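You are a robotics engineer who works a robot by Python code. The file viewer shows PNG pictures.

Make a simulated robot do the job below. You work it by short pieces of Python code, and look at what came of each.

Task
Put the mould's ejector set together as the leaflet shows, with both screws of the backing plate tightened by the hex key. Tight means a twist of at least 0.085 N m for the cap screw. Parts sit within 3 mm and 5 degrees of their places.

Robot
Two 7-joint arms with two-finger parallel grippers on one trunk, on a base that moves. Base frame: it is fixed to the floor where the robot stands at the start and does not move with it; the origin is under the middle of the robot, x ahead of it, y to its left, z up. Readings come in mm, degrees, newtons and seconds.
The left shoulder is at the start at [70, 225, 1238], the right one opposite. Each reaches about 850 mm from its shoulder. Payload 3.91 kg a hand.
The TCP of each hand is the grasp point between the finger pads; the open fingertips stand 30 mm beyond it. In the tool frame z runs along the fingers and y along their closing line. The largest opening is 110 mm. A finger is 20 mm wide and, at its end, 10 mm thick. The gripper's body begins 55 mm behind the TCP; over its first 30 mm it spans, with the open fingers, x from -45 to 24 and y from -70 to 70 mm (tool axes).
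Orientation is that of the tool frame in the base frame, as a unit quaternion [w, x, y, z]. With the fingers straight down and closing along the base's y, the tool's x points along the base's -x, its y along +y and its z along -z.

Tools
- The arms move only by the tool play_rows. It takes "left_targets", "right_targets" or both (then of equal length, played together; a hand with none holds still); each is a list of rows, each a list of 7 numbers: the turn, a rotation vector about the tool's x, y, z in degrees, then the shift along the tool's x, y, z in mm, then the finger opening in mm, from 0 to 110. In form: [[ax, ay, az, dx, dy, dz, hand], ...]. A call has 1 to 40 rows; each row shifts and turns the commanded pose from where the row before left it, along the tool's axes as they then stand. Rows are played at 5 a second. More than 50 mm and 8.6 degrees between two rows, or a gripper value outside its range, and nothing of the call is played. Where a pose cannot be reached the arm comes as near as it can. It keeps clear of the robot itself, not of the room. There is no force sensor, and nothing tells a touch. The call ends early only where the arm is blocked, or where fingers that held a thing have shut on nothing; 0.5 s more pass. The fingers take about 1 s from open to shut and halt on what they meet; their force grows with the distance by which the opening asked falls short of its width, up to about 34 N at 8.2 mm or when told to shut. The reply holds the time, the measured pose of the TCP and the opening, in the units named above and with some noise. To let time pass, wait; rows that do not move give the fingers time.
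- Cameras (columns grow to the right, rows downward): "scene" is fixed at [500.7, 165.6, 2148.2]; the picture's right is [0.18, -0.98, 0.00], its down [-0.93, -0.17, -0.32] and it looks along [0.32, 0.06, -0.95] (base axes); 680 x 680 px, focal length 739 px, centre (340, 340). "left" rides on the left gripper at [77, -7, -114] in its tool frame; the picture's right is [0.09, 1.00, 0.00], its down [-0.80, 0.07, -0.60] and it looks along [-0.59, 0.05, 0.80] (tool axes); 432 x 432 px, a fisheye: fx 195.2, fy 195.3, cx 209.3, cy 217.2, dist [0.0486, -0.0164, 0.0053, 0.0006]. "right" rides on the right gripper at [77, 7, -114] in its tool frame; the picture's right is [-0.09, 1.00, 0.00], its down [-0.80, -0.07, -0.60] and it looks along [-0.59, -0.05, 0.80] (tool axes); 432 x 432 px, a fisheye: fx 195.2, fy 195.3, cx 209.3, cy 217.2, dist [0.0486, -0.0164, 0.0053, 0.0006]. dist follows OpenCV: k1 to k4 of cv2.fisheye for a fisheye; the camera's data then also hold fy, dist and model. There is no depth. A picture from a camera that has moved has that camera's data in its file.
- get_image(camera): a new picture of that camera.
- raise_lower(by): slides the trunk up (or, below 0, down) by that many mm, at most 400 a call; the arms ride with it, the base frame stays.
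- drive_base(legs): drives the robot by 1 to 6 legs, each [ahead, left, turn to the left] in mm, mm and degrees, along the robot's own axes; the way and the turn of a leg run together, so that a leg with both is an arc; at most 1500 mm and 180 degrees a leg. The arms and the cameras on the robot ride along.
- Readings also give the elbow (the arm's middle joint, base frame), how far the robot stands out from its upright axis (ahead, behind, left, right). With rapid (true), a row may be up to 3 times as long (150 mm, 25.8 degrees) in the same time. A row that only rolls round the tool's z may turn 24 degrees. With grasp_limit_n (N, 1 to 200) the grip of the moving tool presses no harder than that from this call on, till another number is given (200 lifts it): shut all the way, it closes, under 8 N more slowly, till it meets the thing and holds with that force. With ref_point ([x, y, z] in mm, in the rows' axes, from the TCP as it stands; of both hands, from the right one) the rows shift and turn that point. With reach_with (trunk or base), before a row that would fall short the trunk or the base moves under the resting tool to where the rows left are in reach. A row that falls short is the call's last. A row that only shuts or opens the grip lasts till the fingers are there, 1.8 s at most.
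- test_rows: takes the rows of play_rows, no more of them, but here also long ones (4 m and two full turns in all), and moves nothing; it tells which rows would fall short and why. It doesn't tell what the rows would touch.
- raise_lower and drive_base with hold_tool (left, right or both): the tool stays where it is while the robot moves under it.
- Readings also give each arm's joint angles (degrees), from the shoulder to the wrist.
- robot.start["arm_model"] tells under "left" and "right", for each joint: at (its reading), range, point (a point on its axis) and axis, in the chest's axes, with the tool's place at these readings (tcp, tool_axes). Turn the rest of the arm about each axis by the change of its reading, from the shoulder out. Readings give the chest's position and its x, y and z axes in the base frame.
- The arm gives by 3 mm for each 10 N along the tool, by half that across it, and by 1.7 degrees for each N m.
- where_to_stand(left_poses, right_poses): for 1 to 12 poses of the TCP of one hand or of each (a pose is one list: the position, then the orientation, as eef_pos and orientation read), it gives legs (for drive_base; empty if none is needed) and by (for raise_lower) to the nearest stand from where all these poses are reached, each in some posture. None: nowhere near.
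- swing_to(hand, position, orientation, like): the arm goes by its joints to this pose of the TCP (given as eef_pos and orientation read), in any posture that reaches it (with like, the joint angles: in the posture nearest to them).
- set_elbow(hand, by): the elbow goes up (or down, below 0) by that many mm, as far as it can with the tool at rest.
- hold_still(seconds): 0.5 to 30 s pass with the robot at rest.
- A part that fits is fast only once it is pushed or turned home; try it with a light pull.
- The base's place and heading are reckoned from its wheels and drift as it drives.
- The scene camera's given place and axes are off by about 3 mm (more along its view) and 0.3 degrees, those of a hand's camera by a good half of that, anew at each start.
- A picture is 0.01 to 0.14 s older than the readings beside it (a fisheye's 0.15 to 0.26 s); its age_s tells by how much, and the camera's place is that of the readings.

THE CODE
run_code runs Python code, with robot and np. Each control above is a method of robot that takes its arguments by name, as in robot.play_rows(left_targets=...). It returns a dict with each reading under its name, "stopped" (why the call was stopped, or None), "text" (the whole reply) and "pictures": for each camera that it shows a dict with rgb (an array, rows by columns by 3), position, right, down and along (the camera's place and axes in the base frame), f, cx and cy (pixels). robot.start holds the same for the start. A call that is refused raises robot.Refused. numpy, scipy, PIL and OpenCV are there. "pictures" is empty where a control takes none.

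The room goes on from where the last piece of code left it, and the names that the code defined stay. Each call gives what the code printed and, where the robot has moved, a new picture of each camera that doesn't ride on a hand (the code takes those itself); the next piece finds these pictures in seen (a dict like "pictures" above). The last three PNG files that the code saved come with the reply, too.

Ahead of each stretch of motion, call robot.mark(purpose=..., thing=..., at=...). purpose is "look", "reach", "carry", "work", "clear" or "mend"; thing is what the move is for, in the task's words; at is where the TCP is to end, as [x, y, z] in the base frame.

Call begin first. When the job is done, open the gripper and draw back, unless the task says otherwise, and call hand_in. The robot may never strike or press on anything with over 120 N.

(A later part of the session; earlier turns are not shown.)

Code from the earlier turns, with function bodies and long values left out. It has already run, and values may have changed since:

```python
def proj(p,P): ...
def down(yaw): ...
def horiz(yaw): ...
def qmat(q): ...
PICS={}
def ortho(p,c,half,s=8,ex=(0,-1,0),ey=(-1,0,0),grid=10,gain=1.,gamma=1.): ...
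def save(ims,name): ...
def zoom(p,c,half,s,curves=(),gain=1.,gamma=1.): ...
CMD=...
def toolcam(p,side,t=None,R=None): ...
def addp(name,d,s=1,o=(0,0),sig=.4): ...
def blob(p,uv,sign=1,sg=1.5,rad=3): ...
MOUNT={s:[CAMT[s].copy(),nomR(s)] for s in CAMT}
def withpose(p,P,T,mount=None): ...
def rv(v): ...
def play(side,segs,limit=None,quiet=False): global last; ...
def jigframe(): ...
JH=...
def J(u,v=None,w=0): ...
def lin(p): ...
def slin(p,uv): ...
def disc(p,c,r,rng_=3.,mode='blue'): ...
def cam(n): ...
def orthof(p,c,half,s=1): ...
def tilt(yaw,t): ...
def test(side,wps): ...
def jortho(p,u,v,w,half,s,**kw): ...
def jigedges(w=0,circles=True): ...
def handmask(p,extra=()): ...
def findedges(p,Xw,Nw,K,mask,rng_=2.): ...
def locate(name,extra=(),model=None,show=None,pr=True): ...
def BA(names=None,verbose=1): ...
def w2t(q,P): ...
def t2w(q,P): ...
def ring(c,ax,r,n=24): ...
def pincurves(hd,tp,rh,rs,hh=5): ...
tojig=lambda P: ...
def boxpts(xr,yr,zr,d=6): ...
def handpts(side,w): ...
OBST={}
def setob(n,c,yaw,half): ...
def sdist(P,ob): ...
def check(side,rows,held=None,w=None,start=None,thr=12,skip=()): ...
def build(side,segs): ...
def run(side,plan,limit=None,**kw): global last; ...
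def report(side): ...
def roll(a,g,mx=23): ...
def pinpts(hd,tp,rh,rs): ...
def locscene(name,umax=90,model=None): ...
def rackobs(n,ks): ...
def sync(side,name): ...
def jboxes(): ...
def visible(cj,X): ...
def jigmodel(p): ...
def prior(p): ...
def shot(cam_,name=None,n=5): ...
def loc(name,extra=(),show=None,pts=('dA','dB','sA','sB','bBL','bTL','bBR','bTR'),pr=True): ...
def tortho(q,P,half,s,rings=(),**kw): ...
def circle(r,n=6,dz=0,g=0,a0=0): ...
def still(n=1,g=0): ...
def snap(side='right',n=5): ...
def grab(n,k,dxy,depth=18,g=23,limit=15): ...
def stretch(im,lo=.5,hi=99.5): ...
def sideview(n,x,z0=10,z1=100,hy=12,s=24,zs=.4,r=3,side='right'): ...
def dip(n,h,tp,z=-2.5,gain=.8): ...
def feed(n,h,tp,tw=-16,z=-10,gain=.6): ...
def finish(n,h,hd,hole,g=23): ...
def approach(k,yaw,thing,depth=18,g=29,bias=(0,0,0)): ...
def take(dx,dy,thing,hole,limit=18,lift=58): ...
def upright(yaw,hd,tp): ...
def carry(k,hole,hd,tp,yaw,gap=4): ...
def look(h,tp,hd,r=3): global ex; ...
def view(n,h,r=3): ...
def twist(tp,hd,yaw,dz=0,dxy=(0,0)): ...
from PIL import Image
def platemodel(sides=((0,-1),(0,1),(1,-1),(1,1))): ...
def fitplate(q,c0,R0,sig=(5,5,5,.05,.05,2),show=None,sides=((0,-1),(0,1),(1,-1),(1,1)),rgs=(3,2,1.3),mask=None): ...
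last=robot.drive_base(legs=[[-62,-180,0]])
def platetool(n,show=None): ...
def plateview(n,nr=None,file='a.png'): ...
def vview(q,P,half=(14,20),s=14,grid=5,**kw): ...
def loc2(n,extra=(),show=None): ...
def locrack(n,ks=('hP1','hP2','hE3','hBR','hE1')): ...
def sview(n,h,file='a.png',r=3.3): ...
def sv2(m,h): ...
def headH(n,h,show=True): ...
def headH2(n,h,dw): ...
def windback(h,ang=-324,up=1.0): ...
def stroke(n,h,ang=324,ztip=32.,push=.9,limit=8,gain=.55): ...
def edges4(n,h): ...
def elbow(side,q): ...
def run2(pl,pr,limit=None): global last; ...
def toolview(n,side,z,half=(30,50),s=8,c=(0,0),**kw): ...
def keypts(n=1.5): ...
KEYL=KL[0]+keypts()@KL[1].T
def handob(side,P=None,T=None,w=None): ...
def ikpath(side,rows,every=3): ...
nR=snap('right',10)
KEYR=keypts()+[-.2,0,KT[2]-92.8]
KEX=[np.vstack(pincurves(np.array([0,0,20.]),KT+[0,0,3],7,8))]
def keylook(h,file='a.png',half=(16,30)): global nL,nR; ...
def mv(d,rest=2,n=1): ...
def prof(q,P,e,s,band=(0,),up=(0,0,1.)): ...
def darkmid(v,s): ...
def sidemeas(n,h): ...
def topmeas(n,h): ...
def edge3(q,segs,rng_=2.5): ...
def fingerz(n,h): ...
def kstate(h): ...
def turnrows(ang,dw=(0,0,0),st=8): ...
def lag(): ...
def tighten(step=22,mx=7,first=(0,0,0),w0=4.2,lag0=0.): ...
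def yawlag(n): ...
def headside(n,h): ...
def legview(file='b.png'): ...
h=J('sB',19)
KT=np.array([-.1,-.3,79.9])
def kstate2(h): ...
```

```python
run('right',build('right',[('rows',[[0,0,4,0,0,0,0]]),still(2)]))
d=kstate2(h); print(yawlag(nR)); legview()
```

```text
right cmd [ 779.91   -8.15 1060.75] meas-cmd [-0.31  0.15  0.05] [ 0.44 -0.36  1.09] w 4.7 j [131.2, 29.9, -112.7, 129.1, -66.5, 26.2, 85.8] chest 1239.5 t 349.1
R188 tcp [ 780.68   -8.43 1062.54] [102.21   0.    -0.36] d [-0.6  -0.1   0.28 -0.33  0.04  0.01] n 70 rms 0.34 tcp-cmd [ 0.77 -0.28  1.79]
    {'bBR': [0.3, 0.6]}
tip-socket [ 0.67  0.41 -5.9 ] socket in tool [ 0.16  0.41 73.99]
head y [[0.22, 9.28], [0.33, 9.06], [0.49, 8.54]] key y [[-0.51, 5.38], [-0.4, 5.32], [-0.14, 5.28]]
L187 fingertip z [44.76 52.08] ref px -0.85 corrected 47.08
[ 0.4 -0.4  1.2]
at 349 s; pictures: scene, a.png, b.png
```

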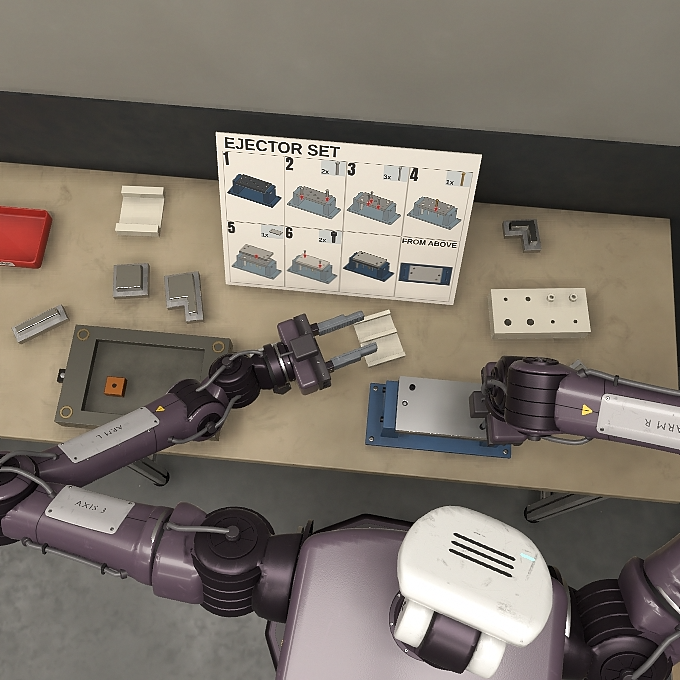

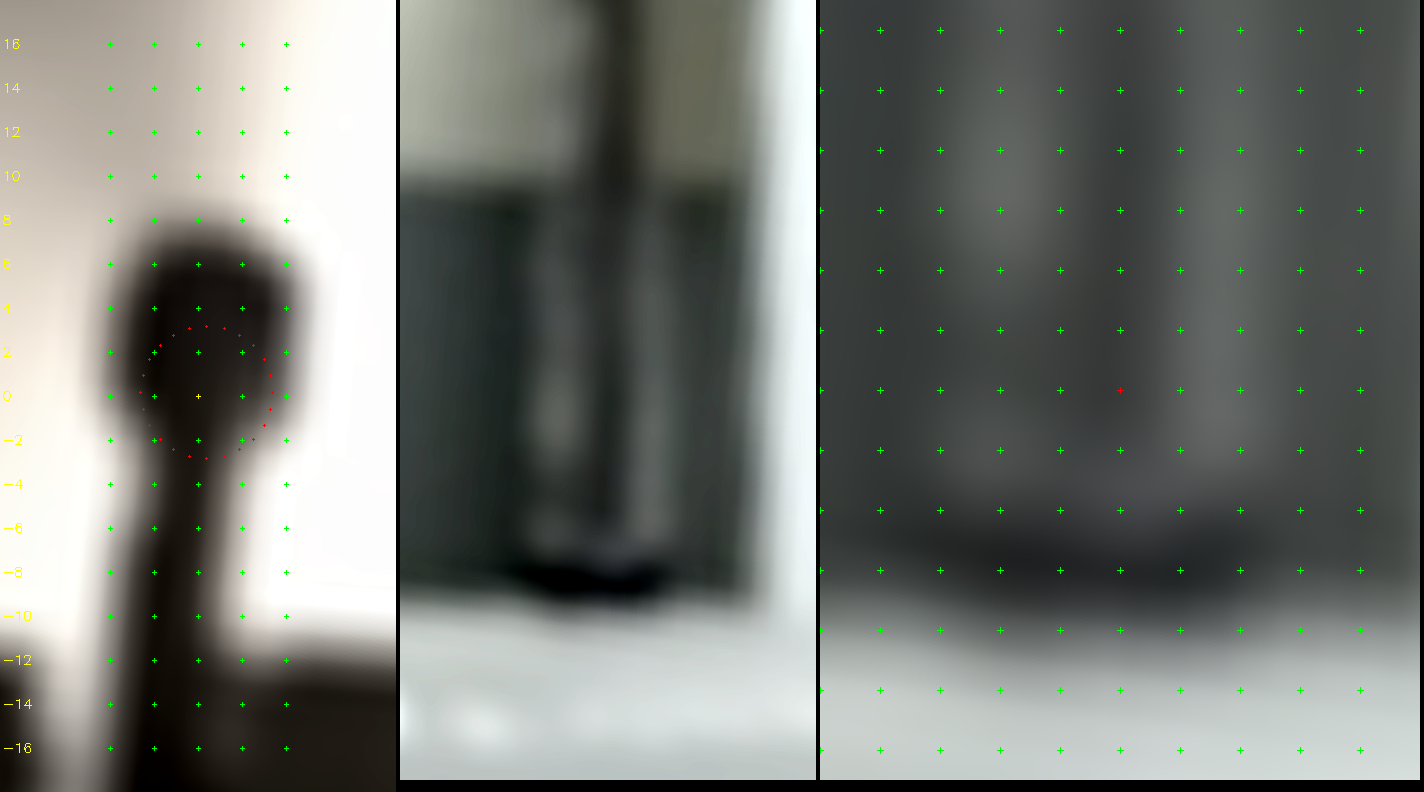

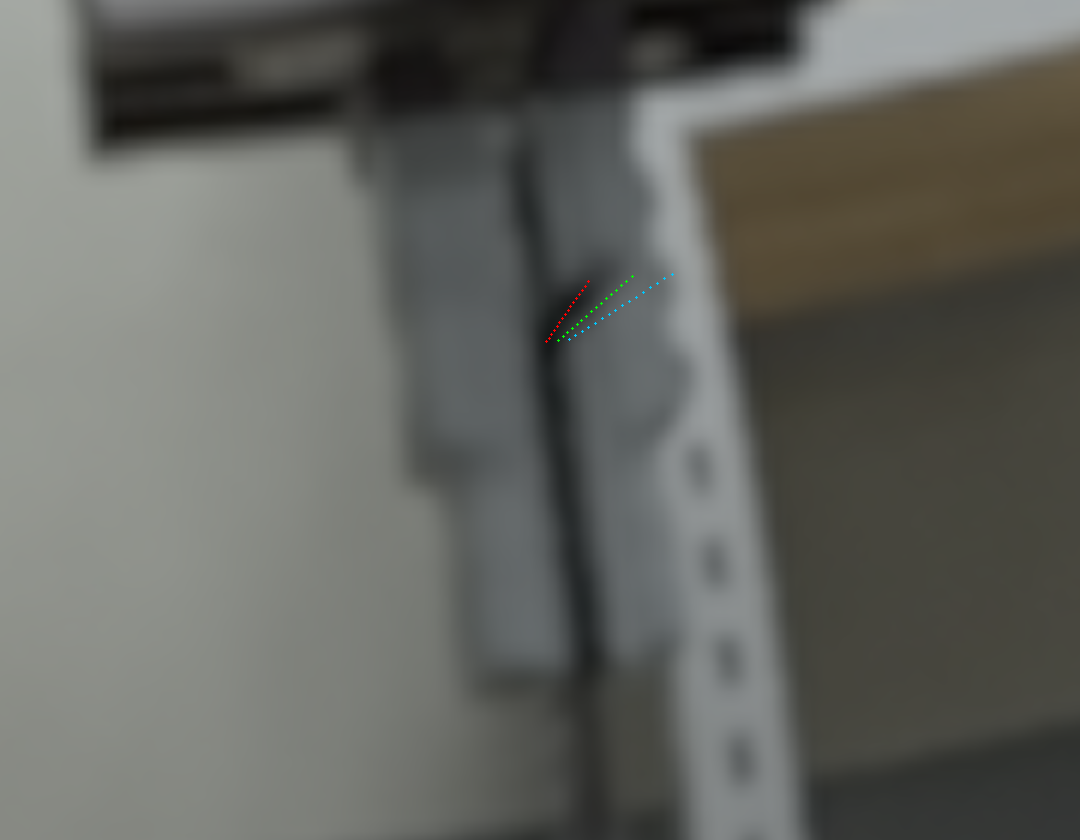

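```python
for i in range(3):
    run('right',build('right',[('rows',[[0,0,6,0,0,0,0]]),still(2)]))
    if last['right_grip_width']>=5.1: break
d=kstate2(h); print(yawlag(nR)); legview()
```

```text
right cmd [ 779.91   -8.15 1060.75] meas-cmd [-0.01  0.05  0.05] [ 0.66 -0.3   1.16] w 5.1 j [130.5, 30.3, -112.1, 129.0, -67.1, 26.0, 91.5] chest 1239.5 t 349.8
R190 tcp [ 780.67   -8.72 1062.7 ] [96.23 -0.41 -0.33] d [-0.08 -0.29  1.07 -0.1   0.    0.  ] n 63 rms 0.32 tcp-cmd [ 0.76 -0.57  1.95]
    {'bBR': [0.1, 0.1]}
tip-socket [ 0.58  0.59 -5.74] socket in tool [ 0.39  0.31 74.15]
head y [[0.26, 9.12], [0.35, 8.86], [0.51, 8.3]] key y [[-0.35, 5.34], [-0.31, 5.3], [-0.07, 5.42]]
L189 fingertip z [44.22 43.56] ref px -0.7 corrected 42.78
[ 0.54 -0.3   1.23]
at 350 s; pictures: scene, a.png, b.png
```

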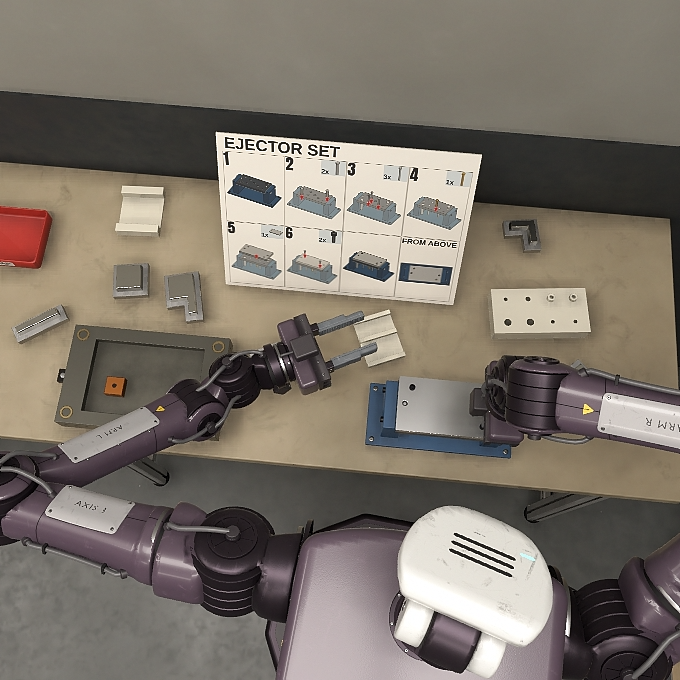

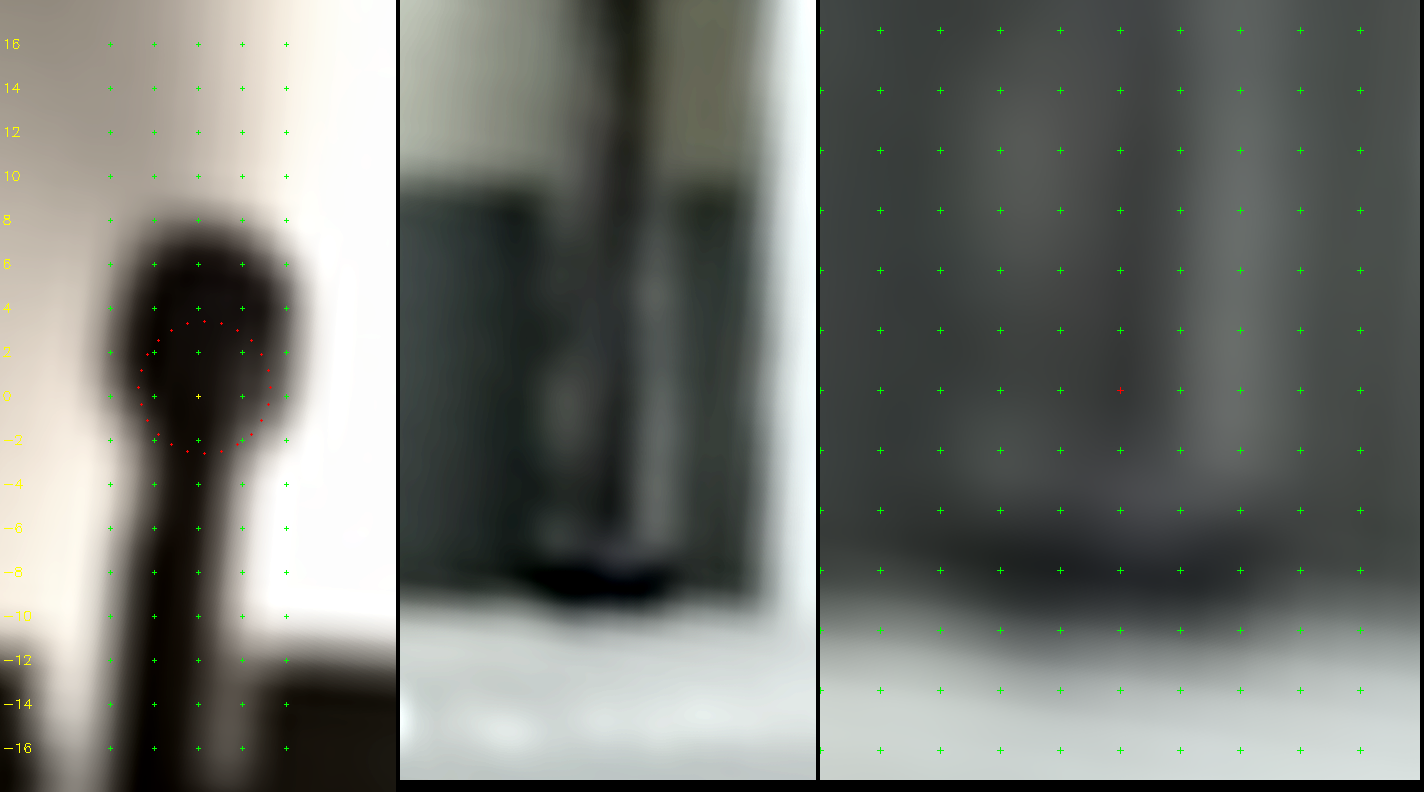

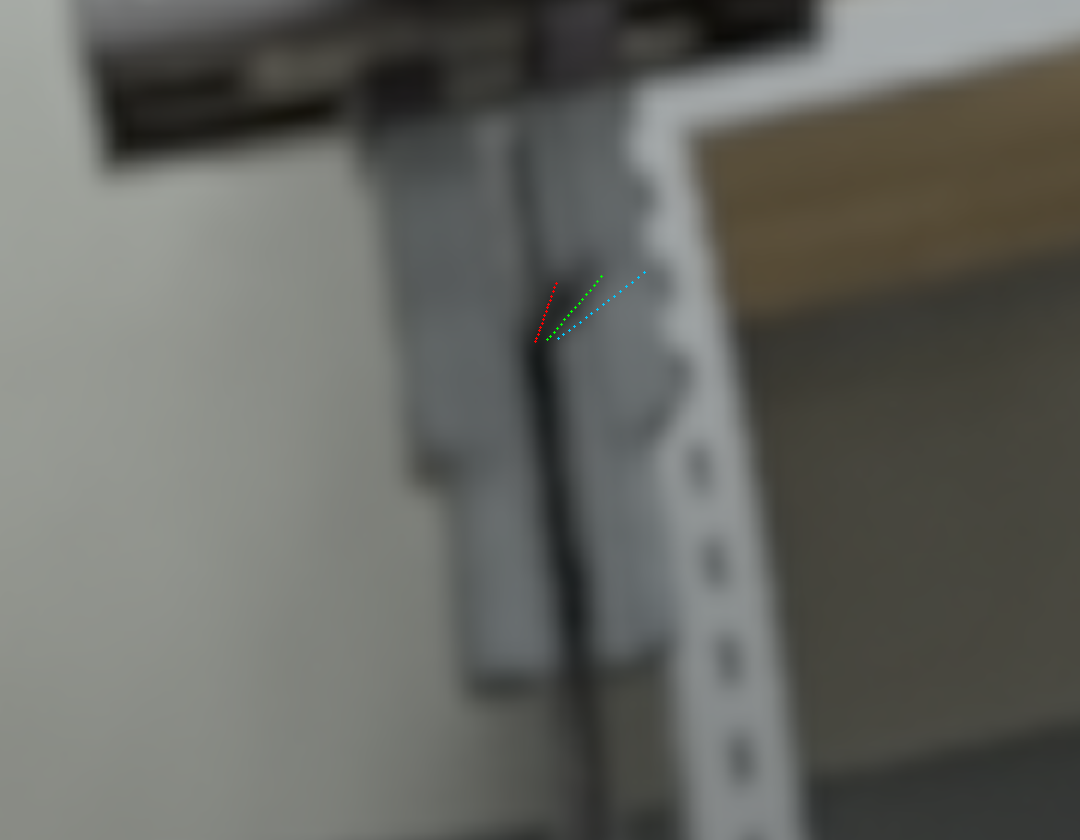

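```python
print(lag())
robot.mark(purpose="clear",thing="hex key out of the tightened screw",at=[780,-8,1080])
run('right',build('right',[('rows',[[0,0,-2.5,0,0,-.5,0]]*2)]))
print(lag(), last['right_grip_width'])
```

```text
1.1618562779632473
right cmd [ 779.91   -8.15 1061.75] meas-cmd [-0.31 -0.05 -0.95] [ 0.19 -0.31  0.46] w 4.5 j [130.7, 29.8, -112.2, 128.9, -67.2, 26.1, 87.3] chest 1239.5 t 350.5
0.4621807858084345 4.5
at 350 s; pictures: scene
```

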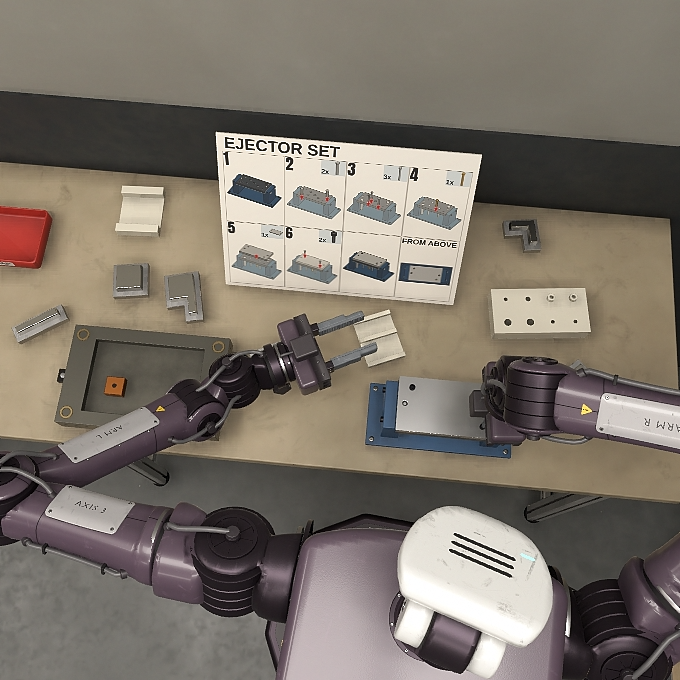

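```python
run('right',build('right',[('rows',[[0,0,0,0,0,-3,0],[0,0,0,0,0,-7,0],[0,0,0,0,0,-8,0]]),still(1)]))
nL=snap('left',12); nR=snap('right',8); q=loc2(nR,KEX)
print('tip',t2w(q,KT),'h',h)
headH(nR,J('sB',12))
save([sv2(nR,h),stretch(vview(cam(nL),h+[0,0,12],(16,30),13,grid=0,gamma=.5)),vview(cam(nL),h+[0,0,3],(10,13),30,grid=2,gain=2.6)],'a.png')
save([PICS[nR]['rgb'],PICS[nL]['rgb']],'b.png')
```

```text
right cmd [ 779.91   -8.15 1079.75] meas-cmd [-0.61 -0.95 -5.55] [-0.21 -0.42  0.71] w 4.5 j [132.0, 30.3, -111.0, 129.0, -68.3, 28.0, 87.1] chest 1237.9 t 351.5
R192 tcp [ 780.37  -10.17 1072.99] [100.85   0.35  -0.35] d [ 0.28 -0.94 -0.76 -0.05 -0.    0.05] n 63 rms 0.22 tcp-cmd [ 0.46 -2.02 -6.75]
    {'bBR': [0.1, 0.4]}
tip [781.21 -10.4  993.1 ] h [780.78  -8.57 988.55]
R192 far edge 5.85 head top over plate 2.08
at 351 s; pictures: scene, a.png, b.png
```

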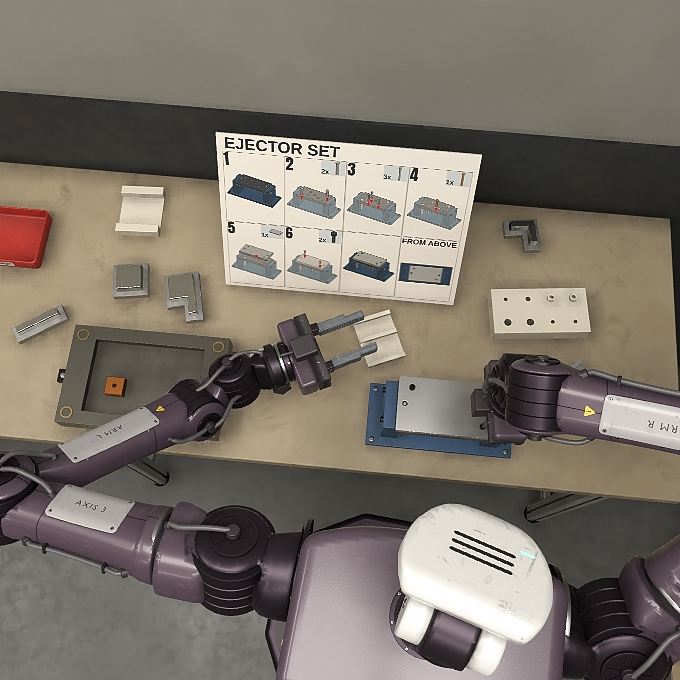

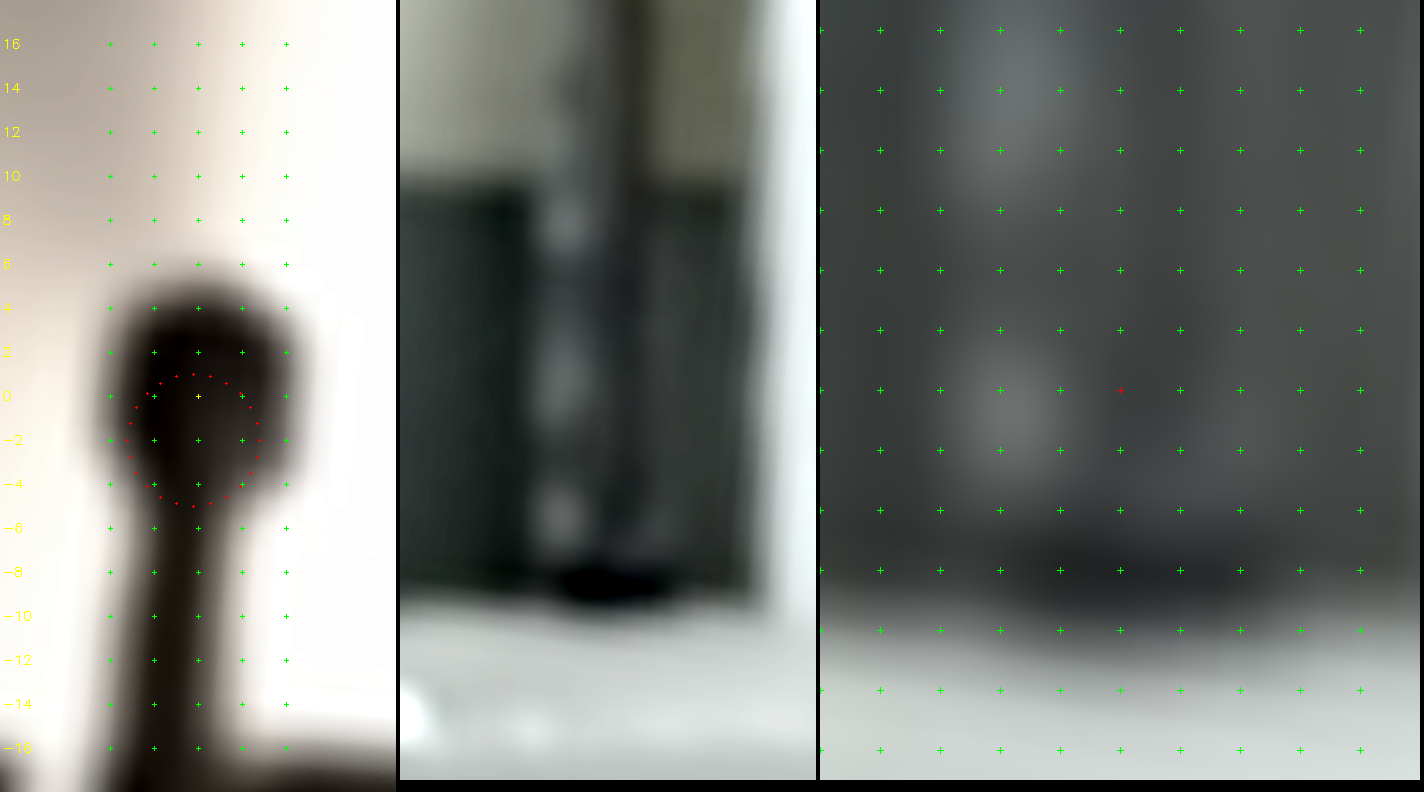

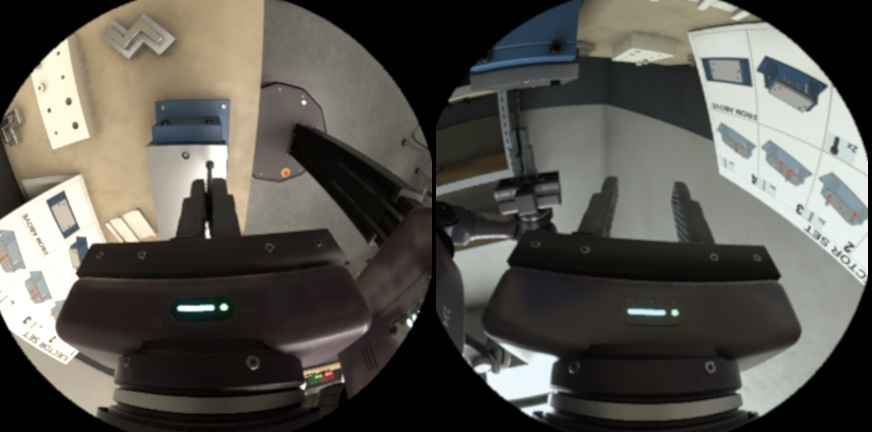

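```python
nL=snap('left',16); nR=snap('right',12); q=loc2(nR,KEX)
print('tip',t2w(q,KT),'h',h, J('sB',12), J('sA',12))
headH(nR,J('sB',12))
qL=cam(nL)
print(proj(qL,np.array([J('sB',12),J('sB',18),J('sA',12),J('sA',18)])))
import cv2
a=cv2.resize(PICS[nL]['rgb'][20:160,20:160],None,fx=6,fy=6,interpolation=cv2.INTER_CUBIC)[::-1,::-1]
a=(255*(a/255.)**.6).astype(np.uint8)
b=cv2.resize(PICS[nR]['rgb'][130:214,160:244],None,fx=10,fy=10,interpolation=cv2.INTER_CUBIC)
save([a,b],'a.png')
```

```text
R194 tcp [ 780.36  -10.18 1073.02] [100.84   0.35  -0.35] d [ 0.27 -0.94 -0.74 -0.05 -0.    0.04] n 62 rms 0.23 tcp-cmd [ 0.45 -2.03 -6.73]
    {'bBR': [0.1, 0.4]}
tip [781.2  -10.42 993.12] h [780.78  -8.57 988.55] [780.78  -8.57 981.55] [824.4  111.71 981.55]
R194 far edge 5.9 head top over plate 2.2
[[ 78.77  88.01]
 [ 79.02  92.09]
 [120.62  79.29]
 [120.66  85.51]]
at 351 s; pictures: a.png
```

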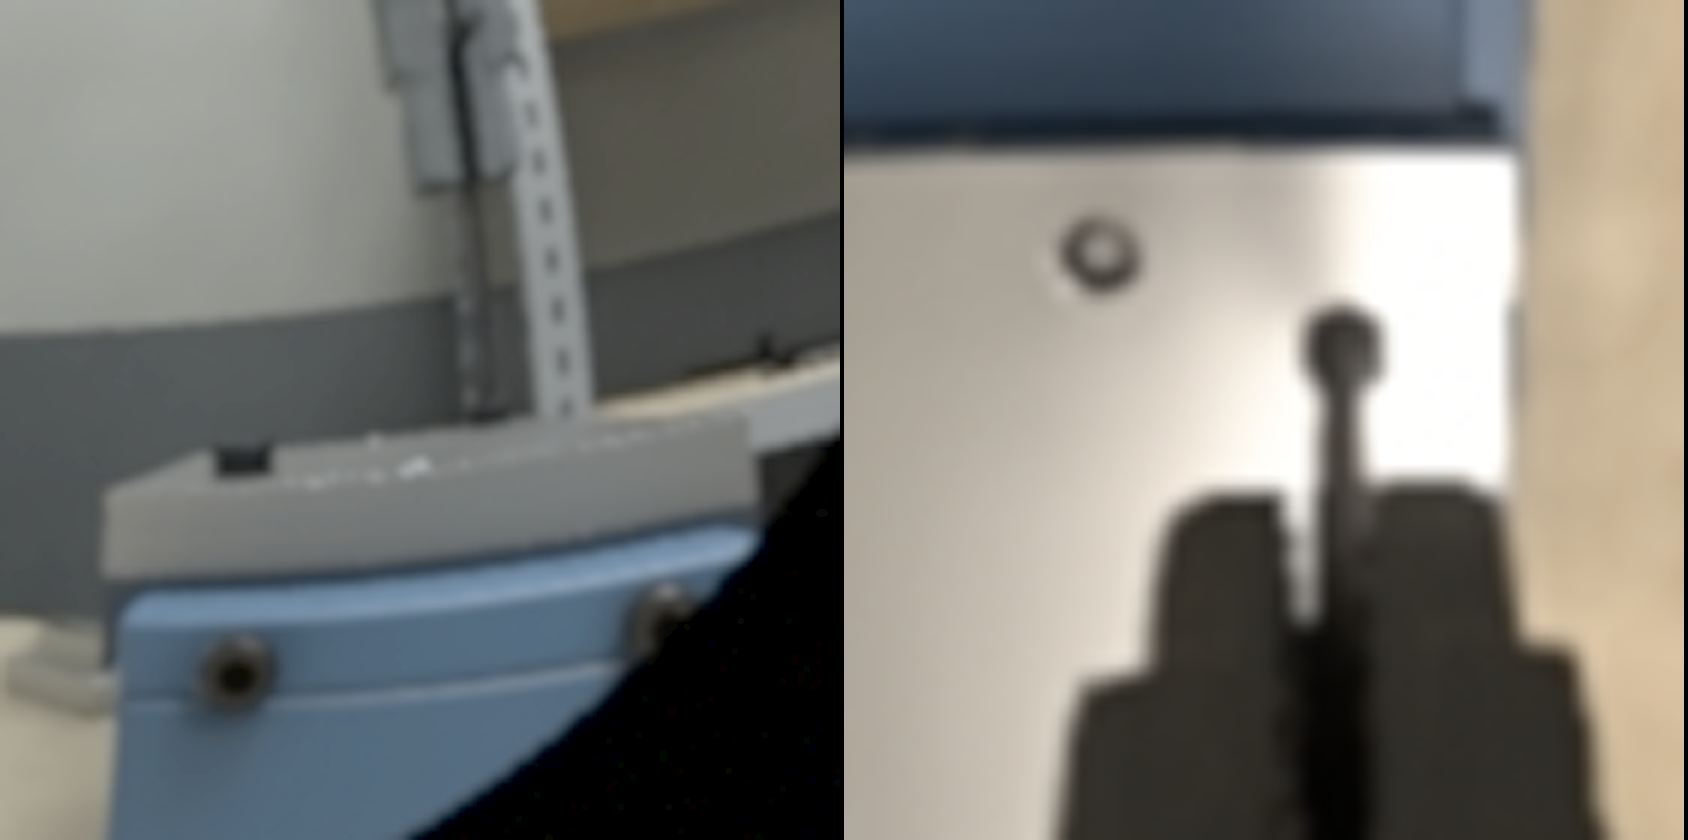

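```python
Ls=[k for k in PICS if k[0]=='L' and k[1:].isdigit()]; Ls.sort(key=lambda s:int(s[1:])); print(Ls[-14:])
ims=[]
for n in Ls[-12:]:
    p=PICS[n]; print(n,p['rd']['clock'],p['rd']['right_eef_pos'])
    src=p.get('flt'); src=p['rgb'] if src is None else src
    a=cv2.resize(src[65:125,55:135].astype(np.float32),None,fx=5,fy=5,interpolation=cv2.INTER_CUBIC)[::-1,::-1]
    a=np.ascontiguousarray((255*np.clip(a/200.,0,1)**.6).astype(np.uint8)); cv2.putText(a,n,(3,15),0,.5,(255,255,0),1); ims.append(a)
Image.fromarray(np.vstack([np.hstack(ims[i:i+4]) for i in (0,4,8)])).save('a.png')
```

```text
['L167', 'L169', 'L171', 'L173', 'L175', 'L177', 'L179', 'L181', 'L183', 'L185', 'L187', 'L189', 'L191', 'L193']
L171 325.0 [779.5, -10.0, 1074.6]
L173 325.9 [779.4, -8.1, 1071.3]
L175 327.0 [782.1, -6.3, 1067.3]
L177 329.5 [781.1, -8.1, 1063.4]
L179 336.5 [780.8, -7.3, 1062.0]
L181 339.7 [780.5, -6.6, 1069.6]
L183 341.0 [780.6, -6.8, 1062.8]
L185 348.5 [779.8, -7.9, 1060.8]
L187 349.1 [779.6, -8.0, 1060.8]
L189 349.8 [779.9, -8.1, 1060.8]
L191 351.5 [779.3, -9.1, 1074.2]
L193 351.5 [779.3, -9.1, 1074.2]
at 351 s; pictures: a.png
```

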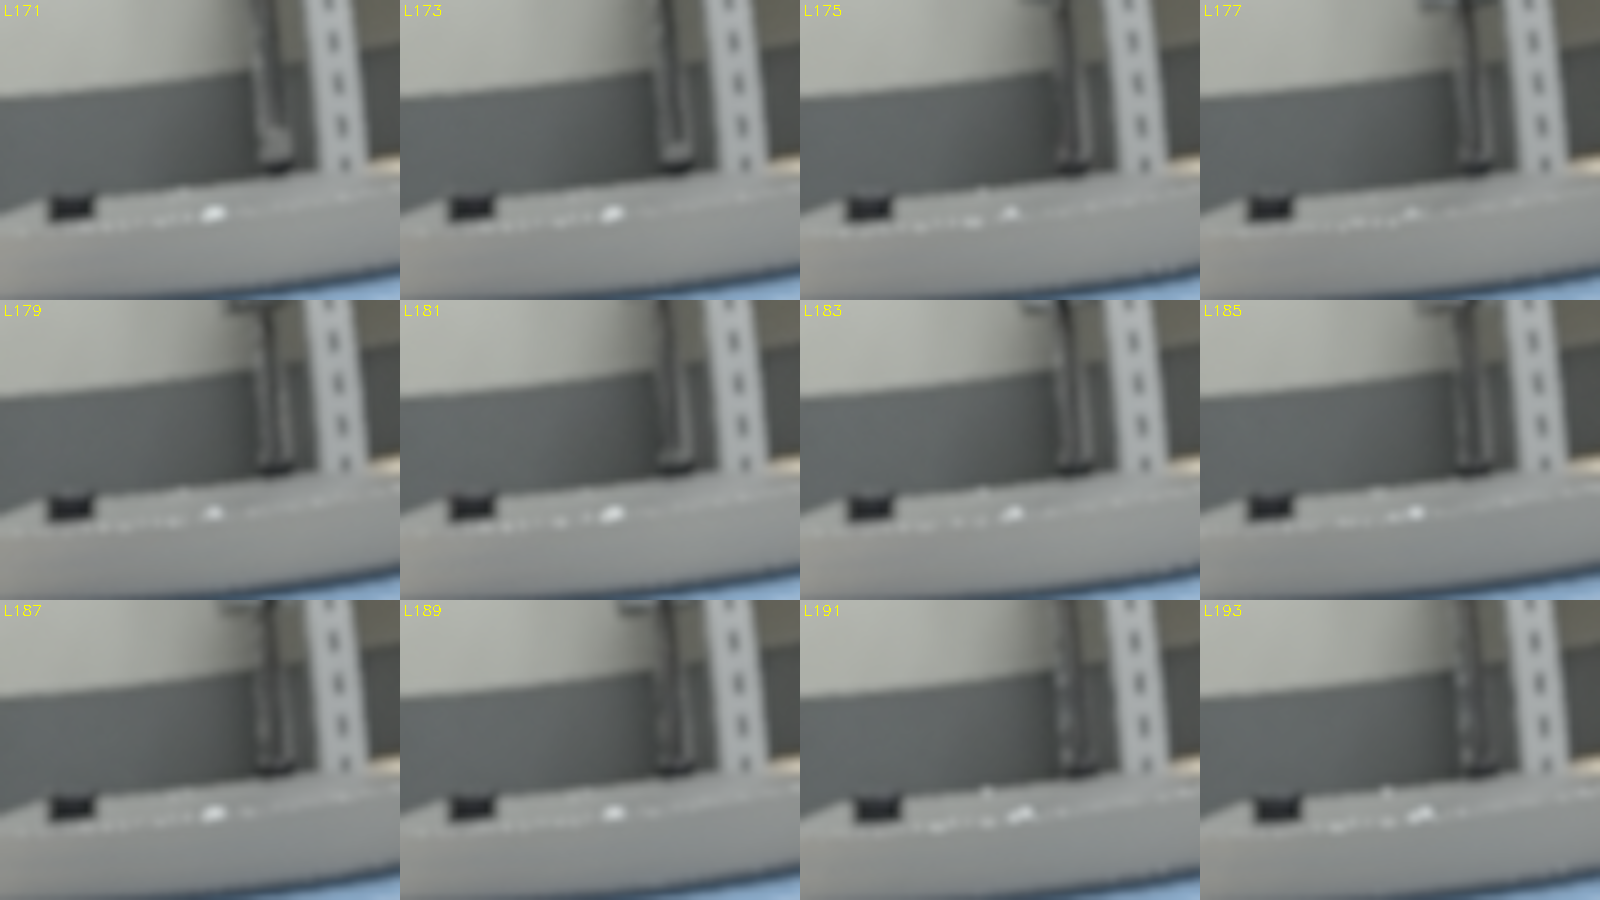

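```python
print(list(OBST)); print(KEYR.min(0),KEYR.max(0),KEYL.min(0),KEYL.max(0))
PR=np.array([931.5,107.5,1112.]); TR=down(32); TL=horiz(-58); PL=np.array([924.24,127.22,1055.])
P0=CMD['right'][0]
plR=build('right',[([(P0+[0,0,22],None,0),(PR,TR,0)],dict(step=28,astep=8,blend=15))])
handob('left'); check('right',plR[0],held=KEYR,w=5,thr=25)
print(np.round(plR[0],1))
print(robot.test_rows(right_targets=plR[0])['text'][:300])
```

```text
['table', 'jig', 'supp', 'dA', 'dB', 'rack', 'Zins', 'keyrest', 'Lins', 'mould', 'ins2', 'leaf', 'wall', 'bplate', 'scA', 'scB', 'of', 'ob', 'ow', 'oc']
[-32.9   0.  -13.5] [-0.2  0.  79.3] [-69.5   0.   20.3] [23.3 32.7 20.3]
rows 11 clearance {('held', 'bplate'): (23.3, 0), ('held', 'scB'): (16.8, 0)} end [ 931.5  107.5 1112. ]
[[  0.    0.    0.   -0.   -0.1 -12.9   0. ]
 [  0.    0.    4.9  -6.2 -12.   -9.8   0. ]
 [  0.    0.    7.4 -11.1 -17.6  -1.1   0. ]
 [  0.    0.    7.4 -13.3 -16.   -1.1   0. ]
 [  0.    0.    7.4 -15.2 -14.2  -1.1   0. ]
 [  0.    0.    7.4 -17.  -12.1  -1.1   0. ]
 [  0.    0.    7.4 -18.4  -9.8  -1.1   0. ]
 [  0.    0.    7.4 -19.5  -7.3  -1.1   0. ]
 [  0.    0.    7.4 -20.3  -4.8  -1.1   0. ]
 [  0.    0.    7.4 -20.7  -2.1  -1.1   0. ]
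 [  0.    0.    3.7 -10.4   0.3  -0.6   0. ]]
every row is in reach
at 351 s; pictures: scene
```

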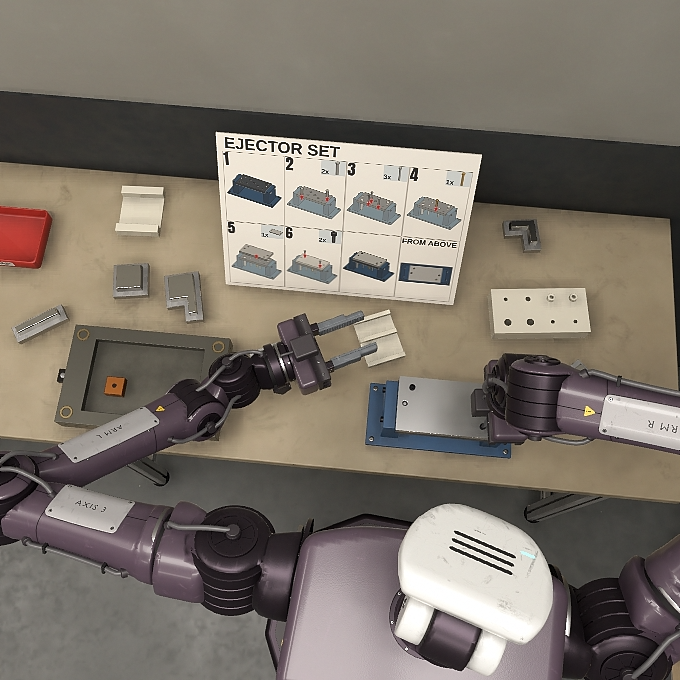

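```python
plL=build('left',[still(6,44),([(PL,TL,44)],dict(step=20)),still(2,44)])
handob('right',PR,TR,5); check('left',plL[0],thr=25)
print(robot.test_rows(left_targets=plL[0])['text'][:200])
robot.mark(purpose="carry",thing="hex key back to the left hand, to be laid on its rest",at=[round(float(v)) for v in PR])
run2(plL,plR)
nL=snap('left',10); nR=snap('right',10)
save([PICS[nL]['rgb'],PICS[nR]['rgb']],'b.png')
save([toolview(nL,'left',21,(40,60),7,c=(-20,0)),toolview('L133','left',21,(40,60),7,c=(-20,0))],'a.png')
```

```text
rows 15 clearance {('fing', 'of'): (15.9, 10)} end [ 924.24  127.22 1055.  ]
every row is in reach
left cmd [ 924.24  127.22 1055.  ] meas-cmd [-3.34 -0.82 -1.5 ] [0.13 0.39 0.27] w 44.1 j [64.1, 65.6, -98.8, 120.2, 20.4, 7.1, 64.6] chest 1239.8 t 355.1
right cmd [ 931.5  107.5 1112. ] meas-cmd [ 0.4 -0.3  1.1] [ 0.06 -0.22  0.16] w 4.3 j [127.5, -0.1, -116.8, 79.2, -70.9, 41.3, 135.4] chest 1239.8 t 355.1
at 355 s; pictures: scene, b.png, a.png
```

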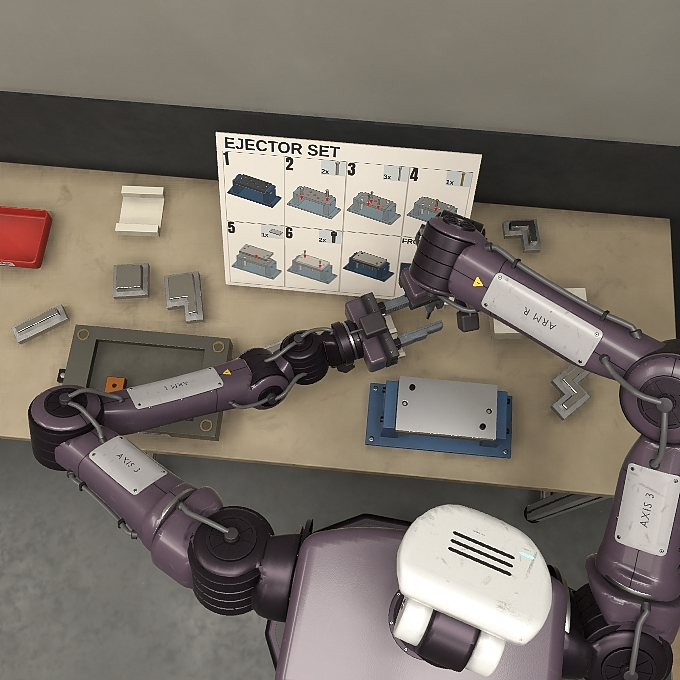

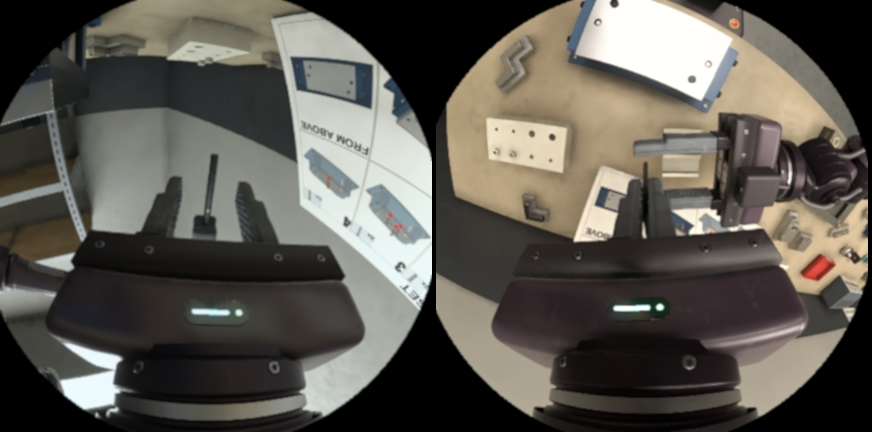

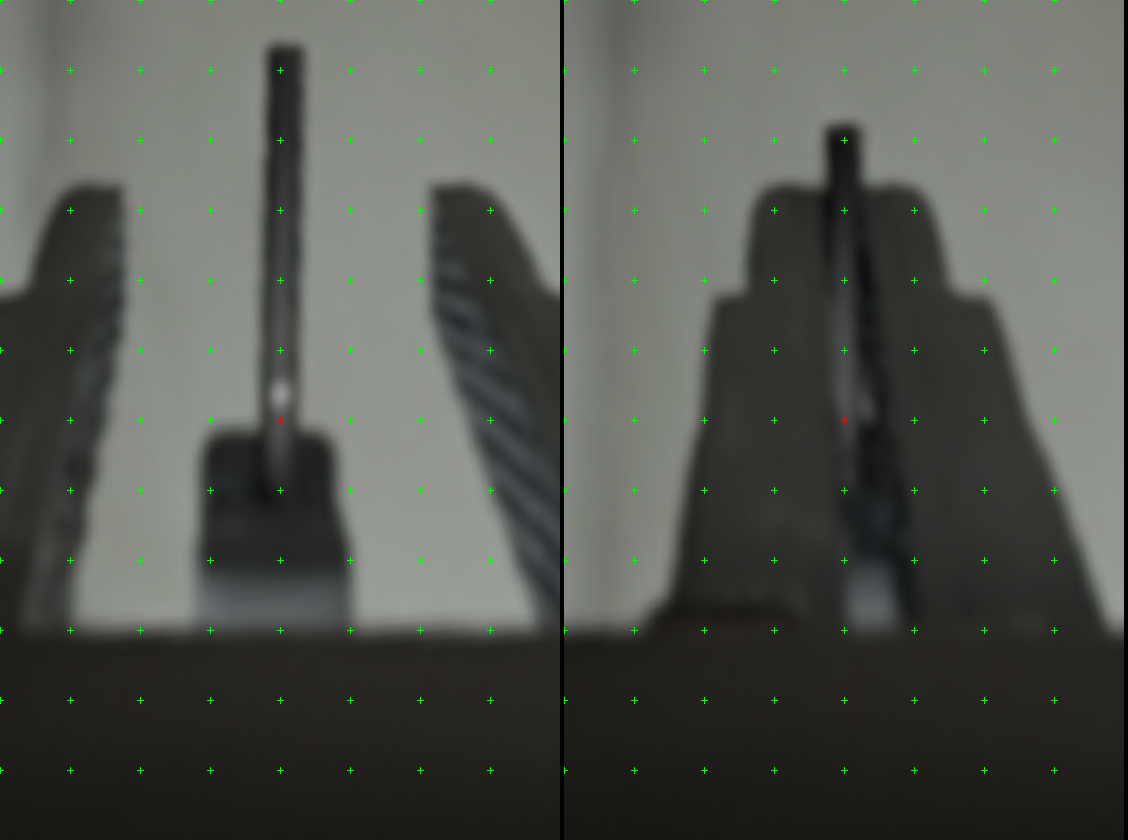

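```python
Ss=[k for k in PICS if PICS[k]['cam']=='scene']; print(Ss)
shot('scene','SE1',16)
q=loc2(nR); q0=cam('R134')
c=J(0,0,12); ex=J(1,0,0)-J(0,0,0); ey=J(0,1,0)-J(0,0,0); print(ex,ey,JH)
A=ortho(q,c,(130,70),5,ex=ex,ey=-ey,grid=0); B=ortho(q0,c,(130,70),5,ex=ex,ey=-ey,grid=0)
Image.fromarray(np.vstack([A,B])).save('a.png')
```

```text
['S0', 'S6', 'S11', 'S12', 'S13', 'S14', 'S15', 'S30', 'S64']
R196 tcp [ 931.81  106.55 1112.52] [32.29 -0.19 -0.03] d [-1.03 -0.3  -0.63  0.02  0.   -0.04] n 112 rms 0.21 tcp-cmd [ 0.31 -0.95  0.52]
    {'bTL': [0.1, 0.1]}
[ 0.09 -1.    0.  ] [1.   0.09 0.  ] {'B1': (-58, -27), 'B2': (58, 27), 'H1': (-28, 16), 'H2': (-28, -16), 'H3': (28, -16), 'C': (2, 0), 'sA': (-58, 27), 'sB': (58, -27), 'dA': (-68, 0), 'dB': (68, 0)}
at 355 s; pictures: a.png
```

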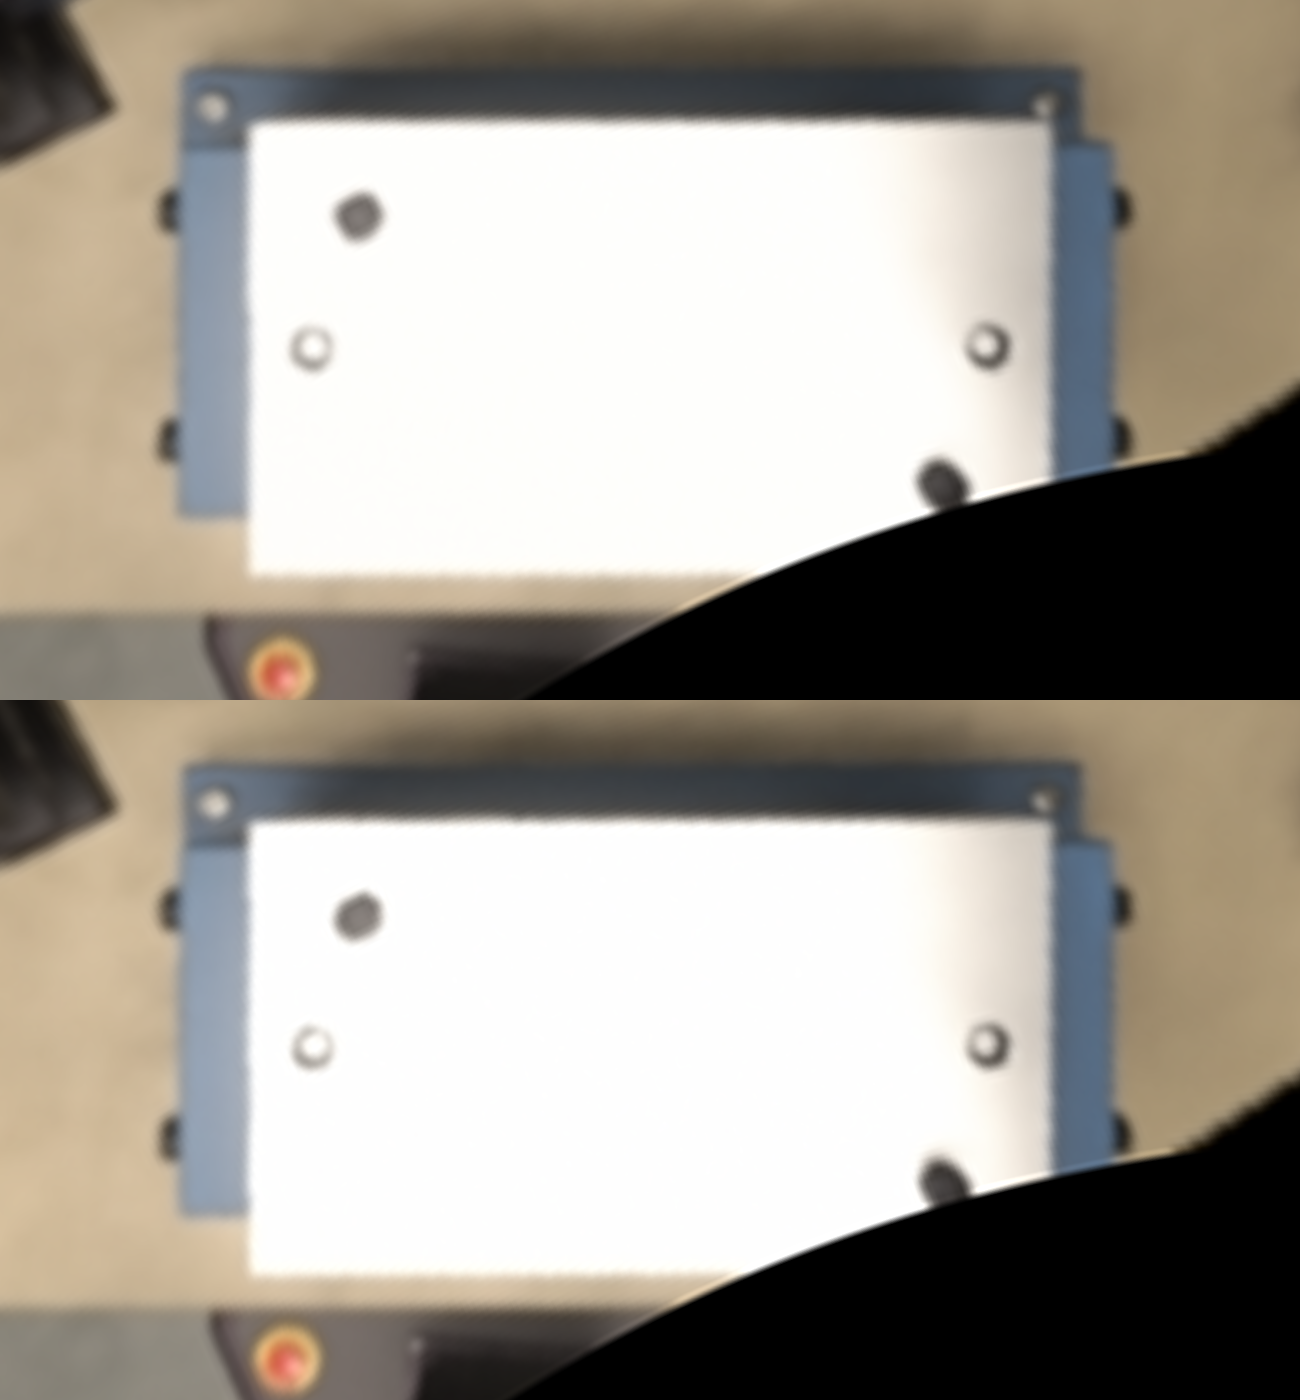

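```python
for n in ('L133',nL):
    rd=PICS[n]['rd']; PLm,TLm=np.array(rd['left_eef_pos']),qmat(rd['left_orientation']); PRm,TRm=np.array(rd['right_eef_pos']),qmat(rd['right_orientation'])
    print(n,PLm,PRm,'tip(79.9) in left',TLm.T@(PRm+TRm@KT-PLm),'tcp',TLm.T@(PRm-PLm))
q=cam(nR); q0=cam('R134')
tc=toolcam(PICS[nR],'right',*MOUNT['right']); tc0=toolcam(PICS['R134'],'right',*MOUNT['right'])
ks=np.array([[0,0,z] for z in (70,80,90,100)],float)
save([zoom(tc,proj(tc,np.array([0,0,50.])),(45,50),8,[ks],gamma=.7),zoom(tc0,proj(tc0,np.array([0,0,50.])),(45,50),8,[ks],gamma=.7)],'a.png')
a=PICS['SE1']['rgb'][290:480,340:610]; b=PICS['S0']['rgb'][290:480,340:610]
save([cv2.resize(a,None,fx=3,fy=3,interpolation=cv2.INTER_CUBIC),cv2.resize(b,None,fx=3,fy=3,interpolation=cv2.INTER_CUBIC)],'b.png')
```

```text
L133 [ 920.3  126.9 1053.4] [ 933.  109. 1111.] tip(79.9) in left [22.17  1.6  21.42] tcp [-57.72   1.11  21.59]
L195 [ 920.9  126.4 1053.5] [ 931.9  107.2 1113.1] tip(79.9) in left [20.18 -0.45 22.61] tcp [-59.72  -1.23  21.78]
at 355 s; pictures: a.png, b.png
```

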